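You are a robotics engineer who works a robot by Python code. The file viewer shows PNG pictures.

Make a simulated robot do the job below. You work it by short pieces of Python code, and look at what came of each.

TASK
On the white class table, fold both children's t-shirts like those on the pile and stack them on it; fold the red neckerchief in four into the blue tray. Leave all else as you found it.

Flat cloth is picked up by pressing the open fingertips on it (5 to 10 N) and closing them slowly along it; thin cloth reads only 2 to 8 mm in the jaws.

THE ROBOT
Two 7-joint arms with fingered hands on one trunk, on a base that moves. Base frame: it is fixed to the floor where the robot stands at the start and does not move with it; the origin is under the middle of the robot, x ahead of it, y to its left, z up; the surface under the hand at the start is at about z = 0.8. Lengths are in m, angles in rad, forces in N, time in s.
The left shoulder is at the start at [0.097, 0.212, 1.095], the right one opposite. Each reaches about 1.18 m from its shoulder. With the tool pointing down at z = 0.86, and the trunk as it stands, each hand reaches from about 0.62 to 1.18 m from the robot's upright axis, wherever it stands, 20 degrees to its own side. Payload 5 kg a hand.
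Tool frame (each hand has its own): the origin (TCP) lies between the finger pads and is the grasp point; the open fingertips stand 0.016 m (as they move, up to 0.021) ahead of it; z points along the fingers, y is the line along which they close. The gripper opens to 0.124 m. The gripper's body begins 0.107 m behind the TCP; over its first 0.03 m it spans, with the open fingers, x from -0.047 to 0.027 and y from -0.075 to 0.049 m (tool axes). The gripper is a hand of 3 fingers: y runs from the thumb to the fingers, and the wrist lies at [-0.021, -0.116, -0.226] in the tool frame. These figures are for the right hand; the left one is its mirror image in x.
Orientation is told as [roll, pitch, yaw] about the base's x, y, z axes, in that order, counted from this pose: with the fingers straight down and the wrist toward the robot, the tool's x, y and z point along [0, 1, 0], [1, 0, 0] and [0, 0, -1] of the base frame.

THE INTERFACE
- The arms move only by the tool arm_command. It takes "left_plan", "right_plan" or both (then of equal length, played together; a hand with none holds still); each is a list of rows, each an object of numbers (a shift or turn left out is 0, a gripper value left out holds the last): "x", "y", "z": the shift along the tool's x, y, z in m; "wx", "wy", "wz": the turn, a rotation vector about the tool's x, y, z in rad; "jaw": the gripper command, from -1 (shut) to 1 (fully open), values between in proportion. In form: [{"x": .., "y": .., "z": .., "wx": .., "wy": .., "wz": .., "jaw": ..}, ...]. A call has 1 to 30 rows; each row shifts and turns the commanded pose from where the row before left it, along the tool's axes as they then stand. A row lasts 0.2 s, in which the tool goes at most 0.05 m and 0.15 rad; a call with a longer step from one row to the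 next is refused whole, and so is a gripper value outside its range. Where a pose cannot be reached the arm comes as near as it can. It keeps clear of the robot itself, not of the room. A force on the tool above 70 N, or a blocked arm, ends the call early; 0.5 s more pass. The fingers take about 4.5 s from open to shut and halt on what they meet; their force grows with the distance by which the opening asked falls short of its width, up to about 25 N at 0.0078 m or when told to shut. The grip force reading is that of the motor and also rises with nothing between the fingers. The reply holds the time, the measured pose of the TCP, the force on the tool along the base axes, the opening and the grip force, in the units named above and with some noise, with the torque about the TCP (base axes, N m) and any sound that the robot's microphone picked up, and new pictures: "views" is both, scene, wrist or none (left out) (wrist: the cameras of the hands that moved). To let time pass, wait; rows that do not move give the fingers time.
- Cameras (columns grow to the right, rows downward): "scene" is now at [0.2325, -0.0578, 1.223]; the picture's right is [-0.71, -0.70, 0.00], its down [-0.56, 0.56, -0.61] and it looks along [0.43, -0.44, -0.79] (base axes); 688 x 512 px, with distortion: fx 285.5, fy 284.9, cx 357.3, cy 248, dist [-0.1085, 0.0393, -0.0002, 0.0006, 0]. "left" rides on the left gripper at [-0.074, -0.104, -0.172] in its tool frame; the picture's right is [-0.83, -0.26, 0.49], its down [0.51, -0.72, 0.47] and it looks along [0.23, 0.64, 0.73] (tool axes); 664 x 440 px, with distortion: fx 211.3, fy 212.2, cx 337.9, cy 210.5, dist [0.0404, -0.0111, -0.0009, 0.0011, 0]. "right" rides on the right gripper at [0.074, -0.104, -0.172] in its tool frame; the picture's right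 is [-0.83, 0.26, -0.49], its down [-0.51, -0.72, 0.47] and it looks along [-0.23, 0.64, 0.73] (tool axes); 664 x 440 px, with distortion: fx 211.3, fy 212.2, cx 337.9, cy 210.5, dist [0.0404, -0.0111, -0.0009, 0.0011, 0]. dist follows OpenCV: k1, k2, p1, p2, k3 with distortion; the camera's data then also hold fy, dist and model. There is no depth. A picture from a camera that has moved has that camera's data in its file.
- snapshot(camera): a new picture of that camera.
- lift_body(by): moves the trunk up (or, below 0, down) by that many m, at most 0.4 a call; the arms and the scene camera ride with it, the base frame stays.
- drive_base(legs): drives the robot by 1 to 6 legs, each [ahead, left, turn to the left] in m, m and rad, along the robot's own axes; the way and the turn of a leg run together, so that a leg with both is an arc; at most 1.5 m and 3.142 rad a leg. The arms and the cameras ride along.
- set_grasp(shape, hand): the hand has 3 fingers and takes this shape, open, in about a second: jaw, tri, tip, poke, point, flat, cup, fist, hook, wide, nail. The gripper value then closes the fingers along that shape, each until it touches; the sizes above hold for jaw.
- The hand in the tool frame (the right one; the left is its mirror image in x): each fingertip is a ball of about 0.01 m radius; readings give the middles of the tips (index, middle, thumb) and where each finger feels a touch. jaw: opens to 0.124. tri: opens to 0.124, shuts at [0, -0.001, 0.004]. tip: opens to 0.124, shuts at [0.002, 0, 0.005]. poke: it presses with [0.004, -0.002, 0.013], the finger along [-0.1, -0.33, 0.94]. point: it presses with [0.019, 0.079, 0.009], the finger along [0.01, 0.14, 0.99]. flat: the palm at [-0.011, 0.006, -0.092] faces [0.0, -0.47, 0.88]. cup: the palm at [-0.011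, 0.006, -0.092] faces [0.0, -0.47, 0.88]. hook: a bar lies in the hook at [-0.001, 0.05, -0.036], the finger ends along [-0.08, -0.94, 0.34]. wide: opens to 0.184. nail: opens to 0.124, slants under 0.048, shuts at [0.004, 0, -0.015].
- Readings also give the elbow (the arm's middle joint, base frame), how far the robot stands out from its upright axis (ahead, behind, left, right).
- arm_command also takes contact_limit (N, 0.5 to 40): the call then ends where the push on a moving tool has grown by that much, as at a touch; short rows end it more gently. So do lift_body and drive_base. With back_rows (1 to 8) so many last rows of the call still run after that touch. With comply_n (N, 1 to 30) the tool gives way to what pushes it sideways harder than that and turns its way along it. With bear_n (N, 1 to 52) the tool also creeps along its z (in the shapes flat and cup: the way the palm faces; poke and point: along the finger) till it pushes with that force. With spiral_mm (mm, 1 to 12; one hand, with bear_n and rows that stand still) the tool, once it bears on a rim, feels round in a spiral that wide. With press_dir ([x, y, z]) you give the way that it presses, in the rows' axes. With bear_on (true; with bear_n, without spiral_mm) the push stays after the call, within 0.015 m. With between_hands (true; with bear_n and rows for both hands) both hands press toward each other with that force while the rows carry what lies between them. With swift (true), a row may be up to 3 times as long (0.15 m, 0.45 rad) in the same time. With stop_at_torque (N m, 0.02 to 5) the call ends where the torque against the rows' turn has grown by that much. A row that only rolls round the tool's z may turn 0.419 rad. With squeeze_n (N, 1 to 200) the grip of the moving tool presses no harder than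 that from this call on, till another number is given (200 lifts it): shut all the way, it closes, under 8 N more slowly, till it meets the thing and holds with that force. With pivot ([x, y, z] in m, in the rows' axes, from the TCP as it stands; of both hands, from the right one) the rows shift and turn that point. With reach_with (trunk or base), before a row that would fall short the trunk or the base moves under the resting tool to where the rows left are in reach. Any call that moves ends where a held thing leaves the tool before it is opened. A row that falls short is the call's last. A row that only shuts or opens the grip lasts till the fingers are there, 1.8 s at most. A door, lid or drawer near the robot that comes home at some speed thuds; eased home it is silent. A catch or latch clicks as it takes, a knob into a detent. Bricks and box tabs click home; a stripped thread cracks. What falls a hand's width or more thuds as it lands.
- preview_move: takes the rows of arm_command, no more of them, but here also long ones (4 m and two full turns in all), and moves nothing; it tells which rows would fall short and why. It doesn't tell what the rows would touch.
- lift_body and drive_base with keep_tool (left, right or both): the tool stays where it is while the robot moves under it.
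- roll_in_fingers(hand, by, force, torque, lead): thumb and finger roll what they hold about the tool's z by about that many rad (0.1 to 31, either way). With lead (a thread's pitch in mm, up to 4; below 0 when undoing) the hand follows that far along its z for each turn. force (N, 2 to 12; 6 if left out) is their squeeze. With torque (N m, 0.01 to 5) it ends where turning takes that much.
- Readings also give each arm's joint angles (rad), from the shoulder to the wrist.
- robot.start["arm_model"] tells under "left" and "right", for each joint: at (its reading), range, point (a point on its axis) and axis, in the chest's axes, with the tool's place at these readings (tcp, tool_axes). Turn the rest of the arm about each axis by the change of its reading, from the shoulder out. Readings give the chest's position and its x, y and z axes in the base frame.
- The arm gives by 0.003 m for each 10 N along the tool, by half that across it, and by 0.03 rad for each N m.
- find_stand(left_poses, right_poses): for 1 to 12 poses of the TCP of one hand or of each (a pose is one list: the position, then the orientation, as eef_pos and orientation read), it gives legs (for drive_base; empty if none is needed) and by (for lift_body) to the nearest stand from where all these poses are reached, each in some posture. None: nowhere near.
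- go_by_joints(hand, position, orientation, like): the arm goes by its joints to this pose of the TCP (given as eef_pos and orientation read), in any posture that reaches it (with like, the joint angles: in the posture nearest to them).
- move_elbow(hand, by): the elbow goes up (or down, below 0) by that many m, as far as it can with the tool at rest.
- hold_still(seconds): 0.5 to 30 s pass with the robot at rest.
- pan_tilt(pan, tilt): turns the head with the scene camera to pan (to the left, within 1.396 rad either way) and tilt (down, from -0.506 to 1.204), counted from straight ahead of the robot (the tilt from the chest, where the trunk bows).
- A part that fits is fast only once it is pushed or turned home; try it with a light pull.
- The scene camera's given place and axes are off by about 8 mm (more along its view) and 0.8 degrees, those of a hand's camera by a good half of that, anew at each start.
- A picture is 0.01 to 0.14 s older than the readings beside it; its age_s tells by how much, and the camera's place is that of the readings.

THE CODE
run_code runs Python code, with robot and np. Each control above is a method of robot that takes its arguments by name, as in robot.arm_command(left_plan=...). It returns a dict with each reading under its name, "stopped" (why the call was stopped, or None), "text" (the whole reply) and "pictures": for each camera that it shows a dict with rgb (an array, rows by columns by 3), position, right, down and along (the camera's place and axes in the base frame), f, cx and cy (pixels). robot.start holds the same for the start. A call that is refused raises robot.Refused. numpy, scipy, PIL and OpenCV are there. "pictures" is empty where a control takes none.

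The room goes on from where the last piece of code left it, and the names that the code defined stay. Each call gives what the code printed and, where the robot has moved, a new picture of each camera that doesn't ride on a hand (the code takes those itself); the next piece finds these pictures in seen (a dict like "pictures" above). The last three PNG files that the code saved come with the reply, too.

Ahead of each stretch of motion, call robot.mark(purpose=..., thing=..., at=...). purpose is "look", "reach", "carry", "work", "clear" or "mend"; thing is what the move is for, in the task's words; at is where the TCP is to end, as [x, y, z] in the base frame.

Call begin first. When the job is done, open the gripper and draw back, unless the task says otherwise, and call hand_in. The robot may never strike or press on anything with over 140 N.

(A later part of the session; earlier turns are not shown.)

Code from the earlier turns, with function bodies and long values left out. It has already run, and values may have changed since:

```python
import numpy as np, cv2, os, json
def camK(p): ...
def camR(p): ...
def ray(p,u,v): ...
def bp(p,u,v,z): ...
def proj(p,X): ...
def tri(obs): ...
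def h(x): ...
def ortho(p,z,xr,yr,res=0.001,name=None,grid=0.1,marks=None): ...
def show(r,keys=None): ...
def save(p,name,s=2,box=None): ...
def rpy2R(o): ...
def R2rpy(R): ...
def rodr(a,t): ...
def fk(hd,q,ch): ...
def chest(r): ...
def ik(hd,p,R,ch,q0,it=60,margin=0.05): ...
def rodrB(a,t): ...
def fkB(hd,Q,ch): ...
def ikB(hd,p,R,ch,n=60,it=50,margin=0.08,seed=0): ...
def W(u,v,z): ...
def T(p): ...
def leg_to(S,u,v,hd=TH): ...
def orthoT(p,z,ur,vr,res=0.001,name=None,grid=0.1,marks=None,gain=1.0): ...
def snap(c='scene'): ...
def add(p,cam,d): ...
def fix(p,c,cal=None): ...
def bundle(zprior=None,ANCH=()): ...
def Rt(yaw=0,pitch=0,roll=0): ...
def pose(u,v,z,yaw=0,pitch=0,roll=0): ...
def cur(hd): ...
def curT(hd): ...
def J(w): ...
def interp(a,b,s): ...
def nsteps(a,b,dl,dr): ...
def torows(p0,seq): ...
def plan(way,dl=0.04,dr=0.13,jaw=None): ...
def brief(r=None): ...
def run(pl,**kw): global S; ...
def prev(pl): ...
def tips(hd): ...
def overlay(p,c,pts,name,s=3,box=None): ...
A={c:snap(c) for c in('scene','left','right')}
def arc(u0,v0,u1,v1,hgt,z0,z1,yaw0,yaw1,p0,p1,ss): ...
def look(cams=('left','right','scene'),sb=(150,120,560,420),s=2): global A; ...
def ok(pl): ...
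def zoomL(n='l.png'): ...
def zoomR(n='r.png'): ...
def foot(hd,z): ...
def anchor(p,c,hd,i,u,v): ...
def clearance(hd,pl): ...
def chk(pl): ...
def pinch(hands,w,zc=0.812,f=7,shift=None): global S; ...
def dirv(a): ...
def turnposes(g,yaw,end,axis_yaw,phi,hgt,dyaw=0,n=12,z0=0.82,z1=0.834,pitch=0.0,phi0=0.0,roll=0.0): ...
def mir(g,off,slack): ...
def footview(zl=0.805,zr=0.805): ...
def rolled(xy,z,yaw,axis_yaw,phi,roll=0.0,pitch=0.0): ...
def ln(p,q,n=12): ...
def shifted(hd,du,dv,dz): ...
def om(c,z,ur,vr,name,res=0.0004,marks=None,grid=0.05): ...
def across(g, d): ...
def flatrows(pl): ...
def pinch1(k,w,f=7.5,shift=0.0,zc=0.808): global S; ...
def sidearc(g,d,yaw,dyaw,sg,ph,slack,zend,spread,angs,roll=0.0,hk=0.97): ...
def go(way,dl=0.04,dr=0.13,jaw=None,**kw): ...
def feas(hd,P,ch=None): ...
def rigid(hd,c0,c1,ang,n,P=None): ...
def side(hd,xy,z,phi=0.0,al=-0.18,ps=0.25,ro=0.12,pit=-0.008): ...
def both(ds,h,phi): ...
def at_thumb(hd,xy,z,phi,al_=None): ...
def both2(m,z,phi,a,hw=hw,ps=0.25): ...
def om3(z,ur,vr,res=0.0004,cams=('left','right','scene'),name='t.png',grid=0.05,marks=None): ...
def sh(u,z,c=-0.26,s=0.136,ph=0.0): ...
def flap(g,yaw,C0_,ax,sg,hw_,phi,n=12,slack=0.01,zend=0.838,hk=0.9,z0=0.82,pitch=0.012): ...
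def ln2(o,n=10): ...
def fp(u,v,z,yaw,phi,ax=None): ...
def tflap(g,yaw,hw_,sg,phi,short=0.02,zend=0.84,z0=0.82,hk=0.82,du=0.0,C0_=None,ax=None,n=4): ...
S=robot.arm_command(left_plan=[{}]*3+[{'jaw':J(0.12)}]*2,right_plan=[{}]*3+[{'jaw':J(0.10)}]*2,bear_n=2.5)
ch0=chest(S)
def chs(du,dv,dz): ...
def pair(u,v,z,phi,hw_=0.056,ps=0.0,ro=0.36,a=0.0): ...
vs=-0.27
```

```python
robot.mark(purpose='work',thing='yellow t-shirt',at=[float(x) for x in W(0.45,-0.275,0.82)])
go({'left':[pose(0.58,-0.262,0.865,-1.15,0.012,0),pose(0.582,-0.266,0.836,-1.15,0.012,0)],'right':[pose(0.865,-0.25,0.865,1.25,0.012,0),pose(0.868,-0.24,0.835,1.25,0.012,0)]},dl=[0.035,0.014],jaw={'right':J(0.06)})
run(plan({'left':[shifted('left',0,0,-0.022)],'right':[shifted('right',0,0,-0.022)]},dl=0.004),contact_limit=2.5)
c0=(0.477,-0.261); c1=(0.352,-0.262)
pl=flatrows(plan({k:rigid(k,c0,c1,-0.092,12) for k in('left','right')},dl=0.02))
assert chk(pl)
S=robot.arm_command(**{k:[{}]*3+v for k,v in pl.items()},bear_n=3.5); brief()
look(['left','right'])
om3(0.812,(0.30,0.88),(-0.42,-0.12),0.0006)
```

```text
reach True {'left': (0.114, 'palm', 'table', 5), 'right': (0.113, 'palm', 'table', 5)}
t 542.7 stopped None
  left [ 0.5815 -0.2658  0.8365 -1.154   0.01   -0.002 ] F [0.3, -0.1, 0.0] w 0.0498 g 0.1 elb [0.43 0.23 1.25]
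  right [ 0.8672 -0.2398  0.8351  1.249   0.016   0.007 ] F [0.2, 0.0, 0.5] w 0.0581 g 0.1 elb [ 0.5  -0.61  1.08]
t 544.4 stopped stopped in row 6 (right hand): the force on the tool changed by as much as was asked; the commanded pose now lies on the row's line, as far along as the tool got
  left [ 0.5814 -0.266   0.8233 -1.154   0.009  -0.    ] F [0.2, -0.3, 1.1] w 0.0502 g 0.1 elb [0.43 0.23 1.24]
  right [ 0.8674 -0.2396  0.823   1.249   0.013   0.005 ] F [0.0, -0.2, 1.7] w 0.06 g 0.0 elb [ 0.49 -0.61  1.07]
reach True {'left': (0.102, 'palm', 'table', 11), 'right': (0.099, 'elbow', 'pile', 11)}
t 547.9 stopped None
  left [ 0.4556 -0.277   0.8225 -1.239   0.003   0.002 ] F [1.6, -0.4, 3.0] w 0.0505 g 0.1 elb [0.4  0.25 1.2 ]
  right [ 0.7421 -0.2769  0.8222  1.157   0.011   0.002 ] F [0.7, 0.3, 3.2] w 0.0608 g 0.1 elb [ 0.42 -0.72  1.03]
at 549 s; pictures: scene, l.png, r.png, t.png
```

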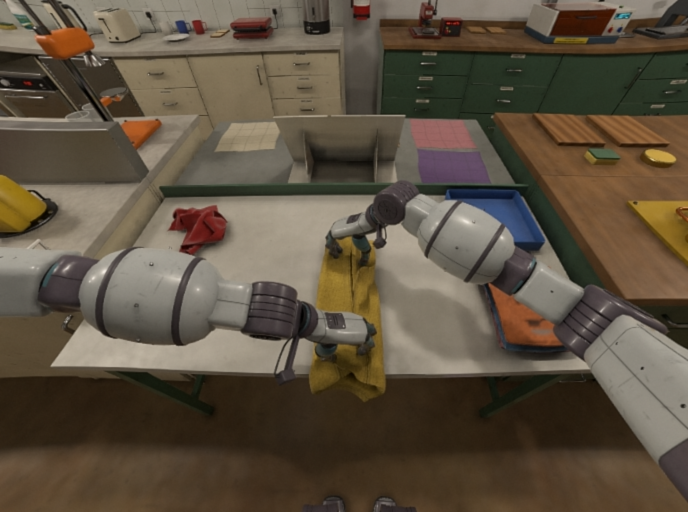

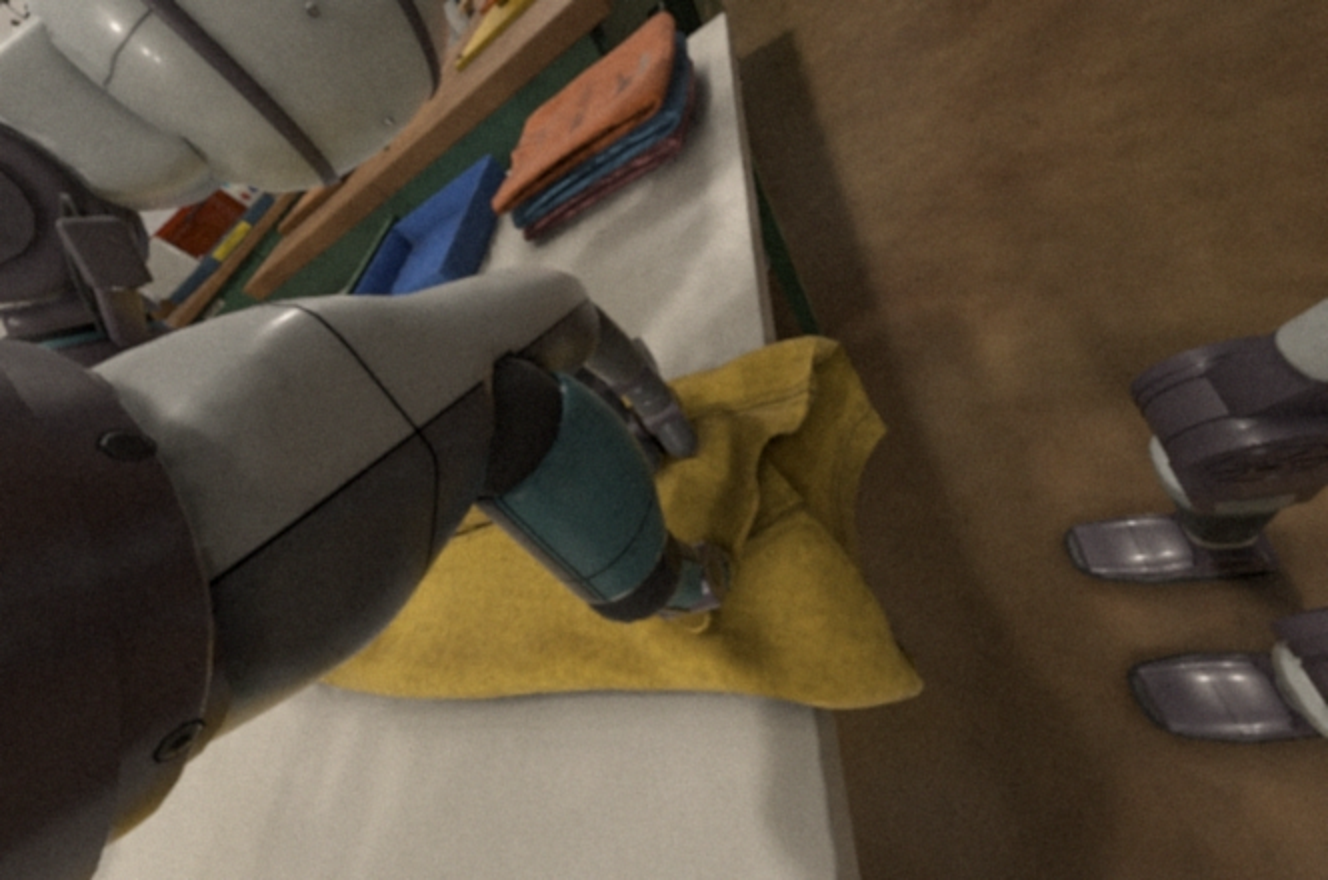

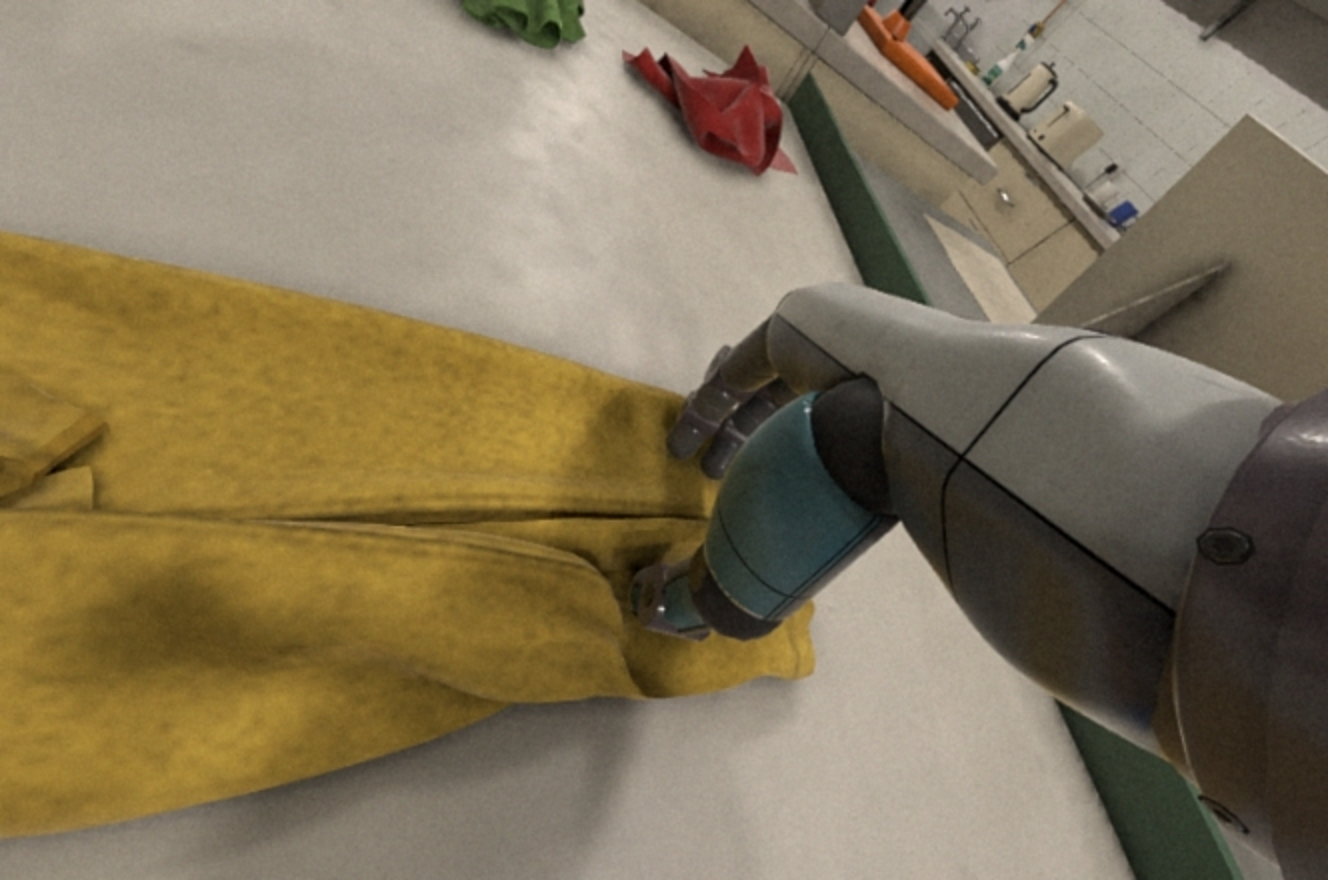

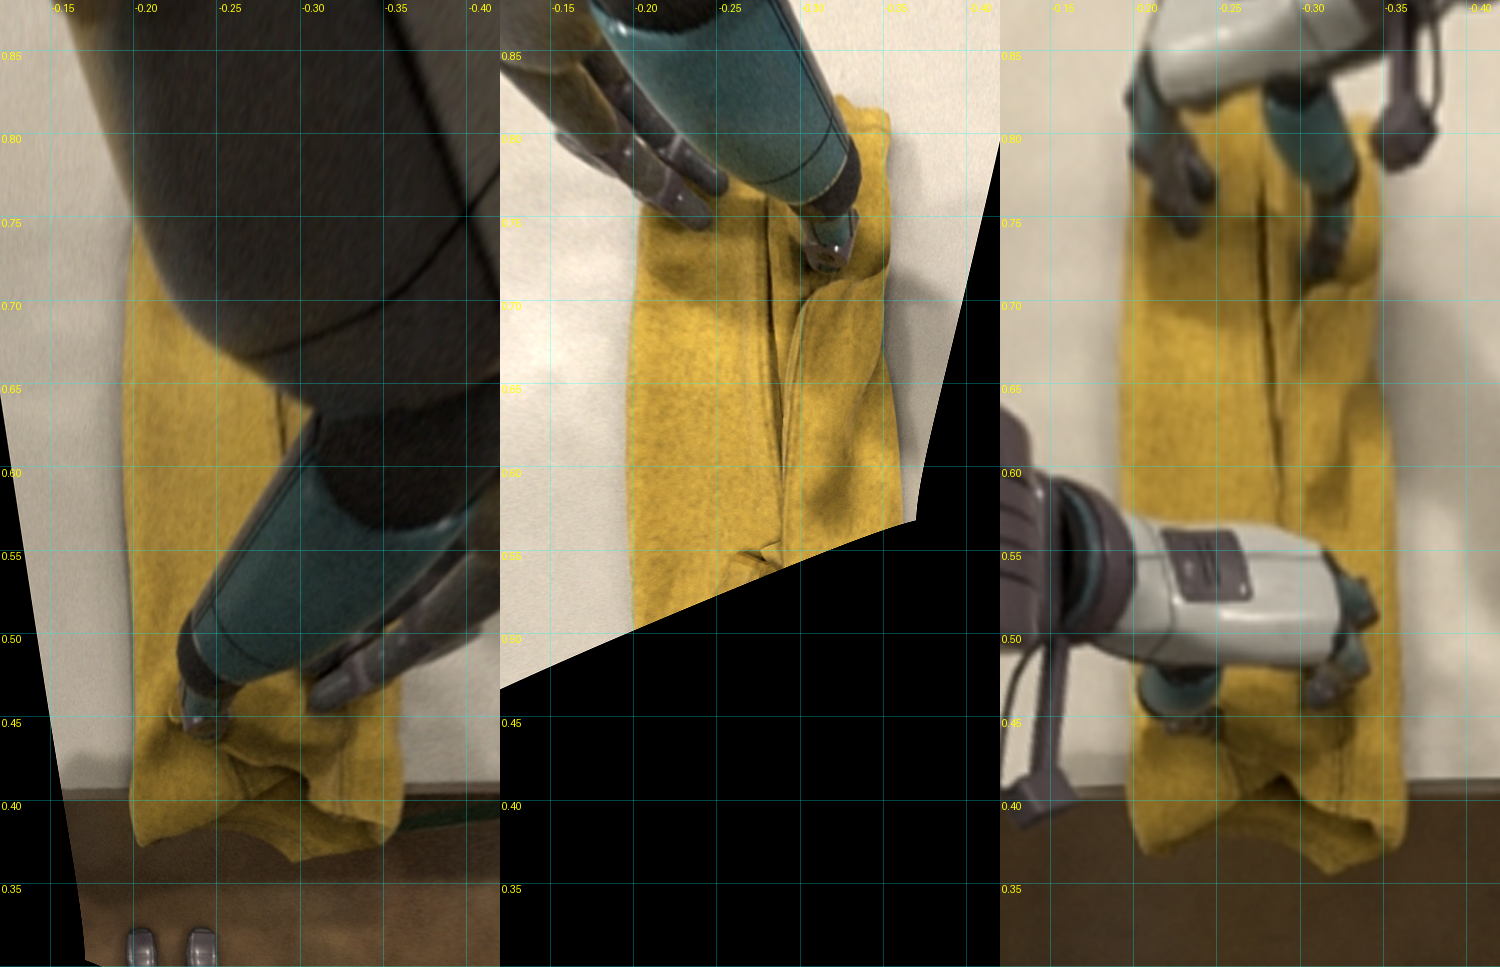

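```python
robot.mark(purpose='reach',thing='yellow t-shirt',at=[float(x) for x in W(0.785,-0.225,0.82)])
P=pair(0.783,-0.278,0.86,0,0.054,0.25,0.19)
way={'left':[shifted('left',0,0,0.035),pose(0.60,-0.19,0.90,-0.7,0.012,-0.1),side('left',(0.76,-0.212),0.885,0,0,0.25,0.19,0),P[0]],
     'right':[shifted('right',0,0,0.035),pose(0.77,-0.34,0.885,0.6,0.012,0.12),side('right',(0.78,-0.342),0.878,0,0,0.25,0.19,0),P[1]]}
go(way,dl=[0.018,0.04,0.04,0.02],jaw={'left':[None,J(0.034),J(0.034),J(0.034)],'right':[None,J(0.034),J(0.034),J(0.034)]})
look(['left','right'])
mk=[t[:2] for t in tips('left')]+[t[:2] for t in tips('right')]
om3(0.812,(0.60,0.88),(-0.40,-0.16),0.0004,marks=mk,grid=0.02)
```

```text
reach True {'left': (0.118, 'palm', 'table', 0), 'right': (0.081, 'elbow', 'pile', 13)}
t 552.2 stopped None
  left [ 0.7832 -0.2254  0.8575 -0.255   0.009  -0.187 ] F [0.1, 0.0, 0.0] w 0.0346 g 0.0 elb [0.44 0.21 1.2 ]
  right [ 0.7832 -0.3318  0.8616  0.249   0.001   0.189 ] F [0.0, 0.3, 0.0] w 0.0334 g 0.0 elb [ 0.39 -0.74  1.01]
at 552 s; pictures: scene, l.png, r.png, t.png
```

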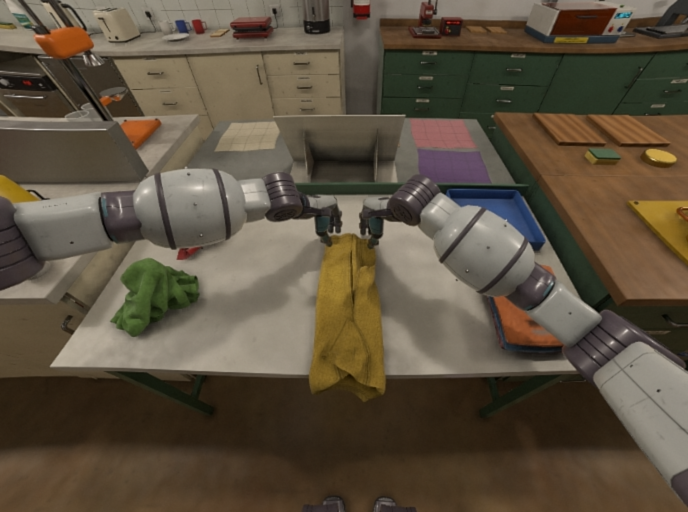

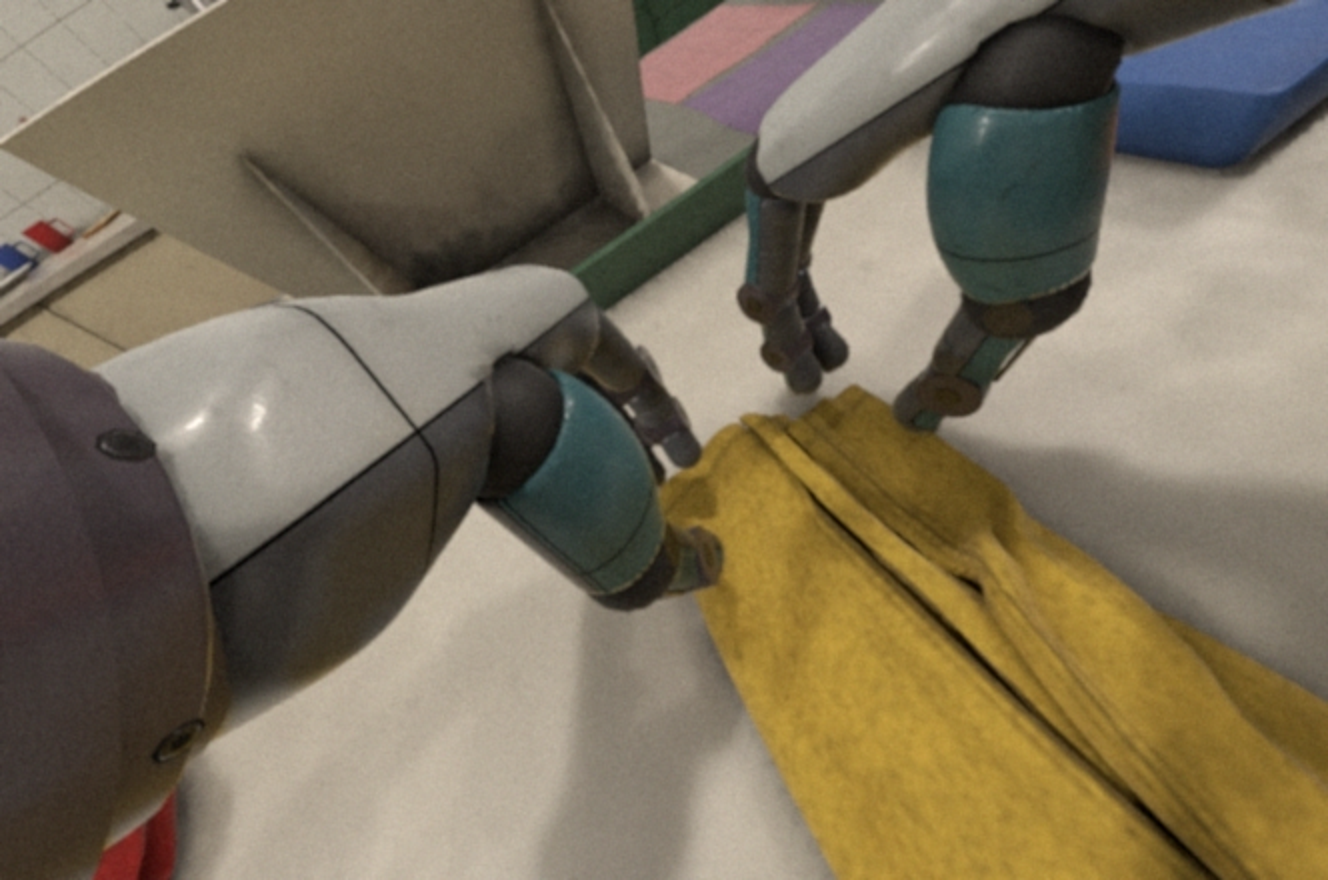

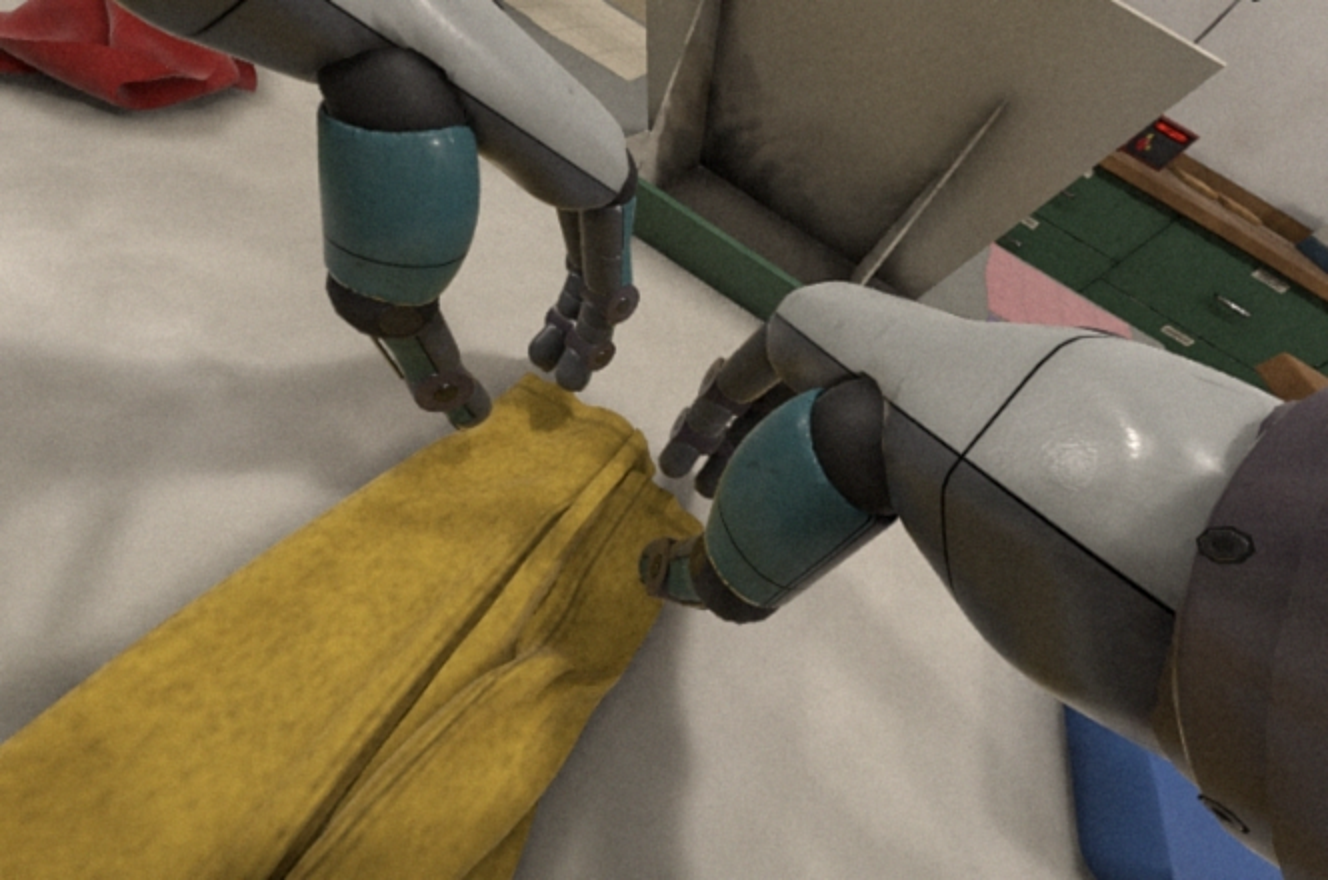

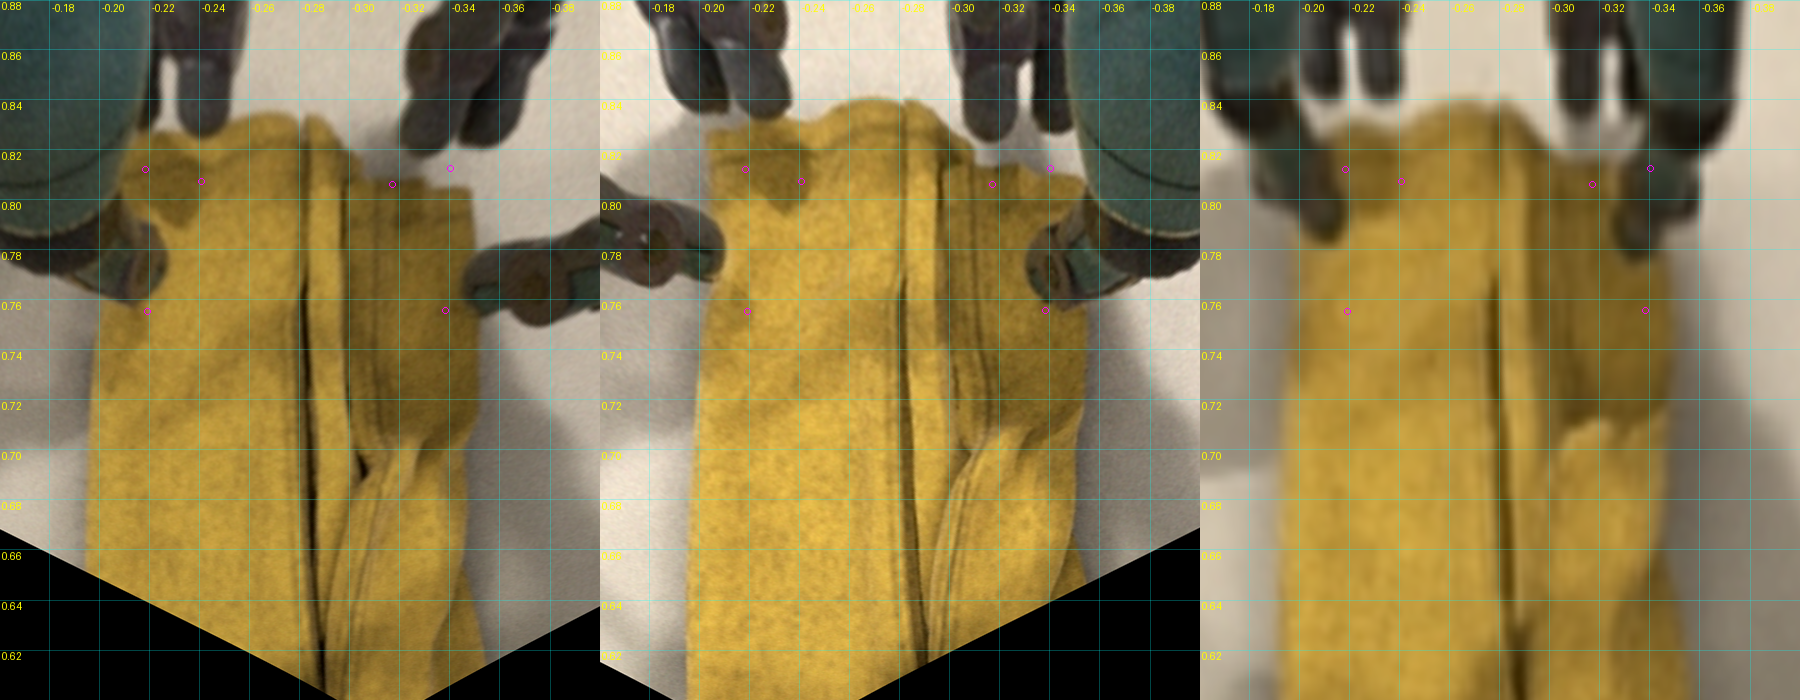

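```python
def sd(hd,u,v,z,phi=0.0,ps=0.25,ro=0.19,a=0.0): return side(hd,(u,v),z,phi,a,ps,ro,0.004)
go({'left':[sd('left',0.786,-0.223,0.833)],'right':[sd('right',0.767,-0.330,0.836)]},dl=0.012)
pinch(['left','right'],0.034,zc=0.812,f=7.5,shift={'left':-0.014,'right':-0.014})
robot.mark(purpose='work',thing='yellow t-shirt',at=[float(x) for x in W(0.44,-0.215,0.85)])
gl=curT('left')[:2]; gr=curT('right')[:2]
go({'left':[sd('left',gl[0]-0.008,gl[1]+0.003,0.84,-0.05),sd('left',gl[0]-0.035,gl[1]+0.011,0.868,-0.1)],'right':[sd('right',gr[0]-0.008,gr[1]-0.004,0.843,-0.05),sd('right',gr[0]-0.035,gr[1]-0.016,0.871,-0.1)]},dl=0.012)
look(['left','right'])
save(A['scene'],'a.png',5,(270,190,430,410))
```

```text
reach True {'left': (0.109, 'palm', 'table', 2), 'right': (0.077, 'elbow', 'pile', 2)}
t 553.4 stopped None
  left [ 0.786  -0.2222  0.8329 -0.246   0.     -0.187 ] F [0.0, -0.2, -0.1] w 0.0346 g 0.0 elb [0.44 0.21 1.19]
  right [ 0.7669 -0.3302  0.8361  0.249   0.011   0.19  ] F [-0.2, 0.1, -0.3] w 0.0334 g 0.1 elb [ 0.37 -0.74  0.99]
t 555.1 stopped stopped in row 6 (right hand): the force on the tool changed by as much as was asked; the commanded pose now lies on the row's line, as far along as the tool got
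  left [ 0.7859 -0.2216  0.8218 -0.246  -0.     -0.185 ] F [0.2, -0.5, -0.4] w 0.0346 g 0.1 elb [0.44 0.2  1.18]
  right [ 0.7671 -0.3302  0.8247  0.249   0.009   0.189 ] F [0.3, -0.1, 2.2] w 0.0338 g 0.1 elb [ 0.37 -0.74  0.99]
t 558.5 stopped None
  left [ 0.772  -0.222   0.8173 -0.25   -0.002  -0.187 ] F [-0.1, -0.8, 5.3] w 0.0 g 25.2 elb [0.43 0.21 1.18]
  right [ 0.7531 -0.3331  0.823   0.249   0.007   0.19  ] F [0.5, 0.2, 6.7] w 0.0 g 24.9 elb [ 0.36 -0.74  0.99]
reach True {'left': (0.1, 'palm', 'table', 0), 'right': (0.081, 'elbow', 'pile', 0)}
t 560.6 stopped None
  left [ 0.7375 -0.2093  0.8649 -0.25   -0.085  -0.166 ] F [0.4, -0.7, -0.5] w 0.0 g 25.6 elb [0.4  0.25 1.19]
  right [ 0.7181 -0.3488  0.8675  0.255  -0.091   0.166 ] F [0.5, 0.3, 0.0] w 0.0 g 25.1 elb [ 0.33 -0.78  0.99]
at 561 s; pictures: scene, l.png, r.png, a.png
```

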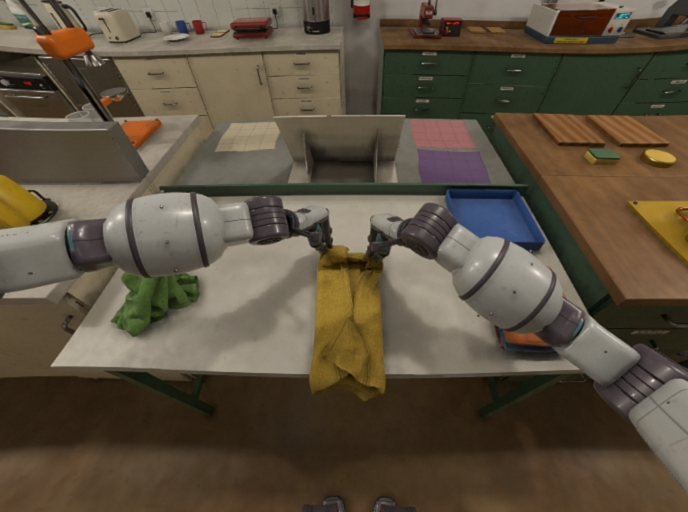

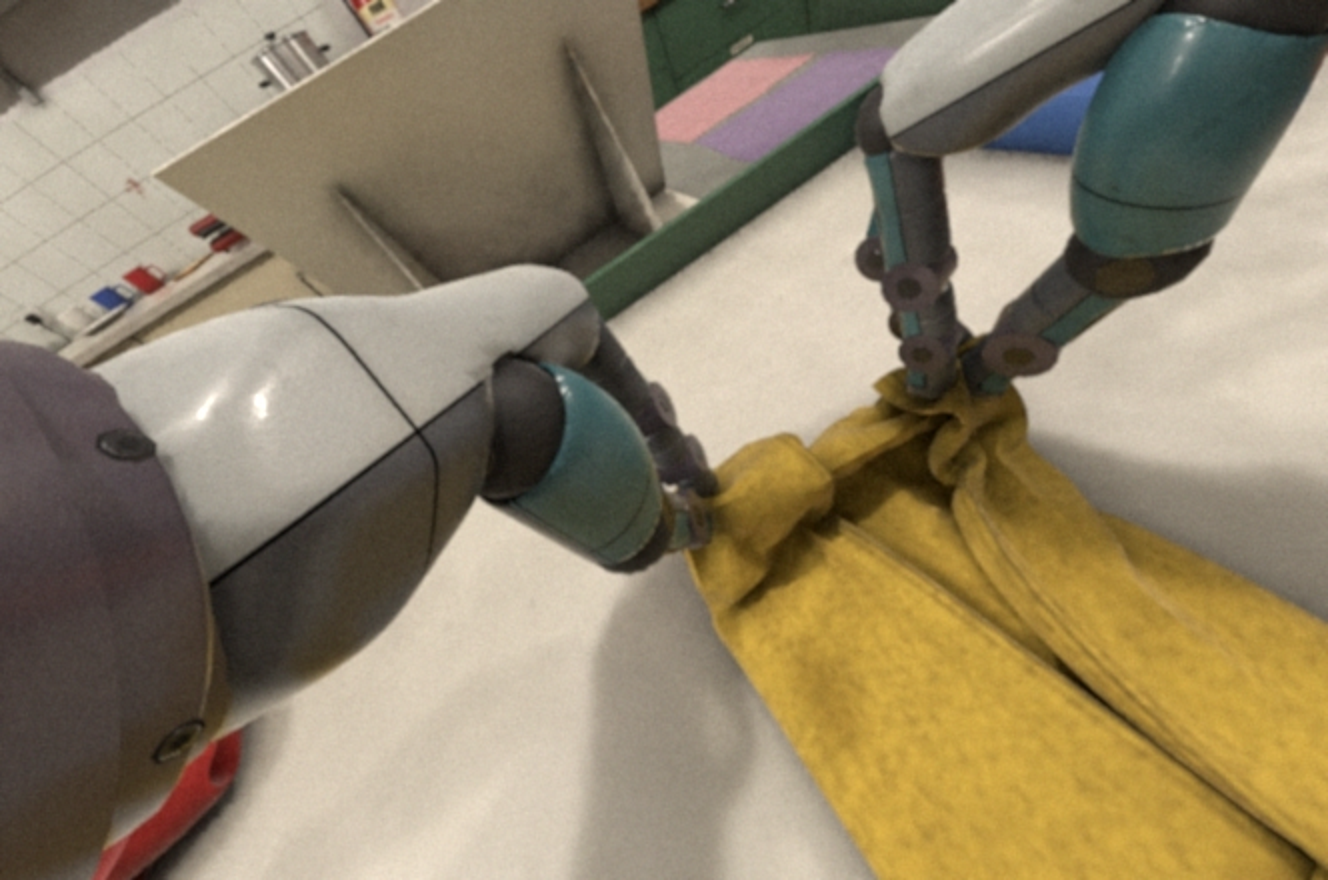

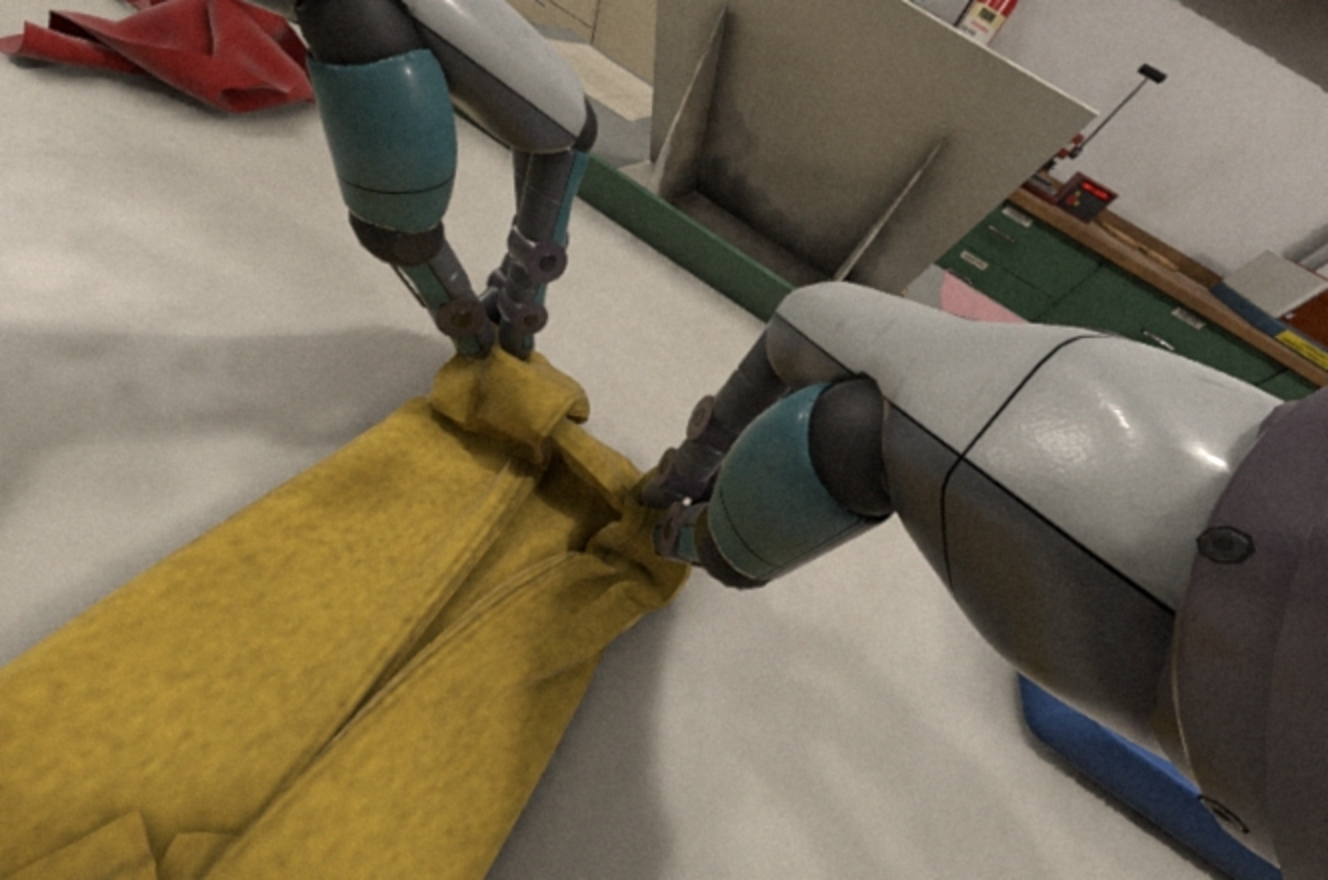

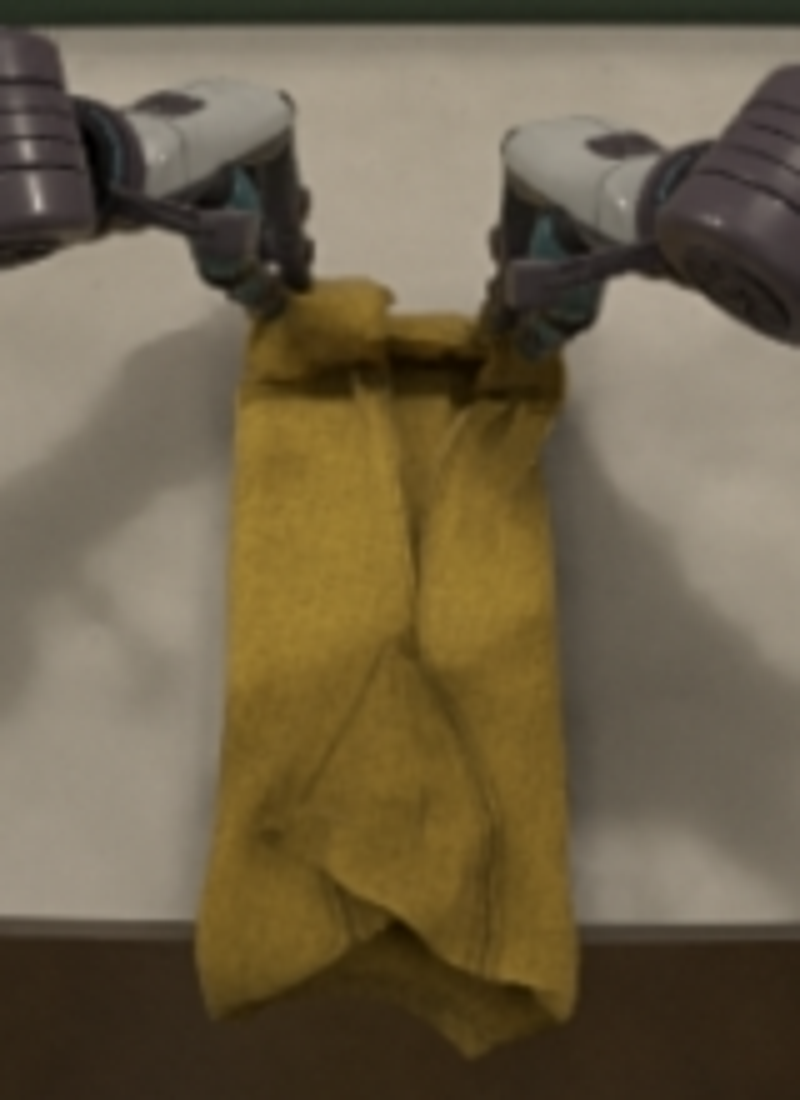

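```python
lg=leg_to(S,-0.155,-0.28); print(lg)
S=robot.drive_base(legs=[lg],keep_tool='both'); brief(); print(S['robot x, y, heading'],T(S['chest position']))
gl=curT('left')[:2]; gr=curT('right')[:2]
def hf(du,z,phi): return sd('left',gl[0]+du,gl[1],z,phi),sd('right',gr[0]+du,gr[1],z+0.003,phi)
P=[hf(-0.05,0.915,-0.2),hf(-0.10,0.955,-0.3),hf(-0.14,0.965,-0.4),hf(-0.185,0.95,-0.5),hf(-0.235,0.91,-0.55),hf(-0.27,0.878,-0.55)]
go({'left':[p[0] for p in P],'right':[p[1] for p in P]},dl=0.025,dr=0.1)
look(['left','right'])
om3(0.815,(0.32,0.70),(-0.42,-0.14),0.0005)
```

```text
[-0.19949758206998286, 0.03178026376623467, -0.0040000000000000036]
t 565.9 stopped None
  left [ 0.7377 -0.207   0.8636 -0.243  -0.089  -0.166 ] F [0.4, -0.1, -0.6] w 0.0 g 25.1 elb [0.3  0.16 1.2 ]
  right [ 0.7192 -0.3459  0.8666  0.255  -0.093   0.168 ] F [0.2, 0.3, 0.0] w 0.0 g 24.7 elb [ 0.23 -0.68  1.04]
[-0.2537, -0.1912, -0.426] [-0.1247544  -0.27875304  1.3255    ]
reach True {'left': (0.128, 'palm', 'table', 14), 'right': (0.132, 'fore', 'pile', 0)}
t 569.4 stopped None
  left [ 0.4679 -0.2065  0.8786 -0.29   -0.525  -0.04  ] F [0.4, -0.3, -0.4] w 0.0 g 24.9 elb [0.14 0.29 1.11]
  right [ 0.4492 -0.3459  0.881   0.291  -0.529   0.038 ] F [0.5, 0.3, 0.1] w 0.0 g 25.0 elb [-0.01 -0.79  0.96]
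at 570 s; pictures: scene, l.png, r.png, t.png
```

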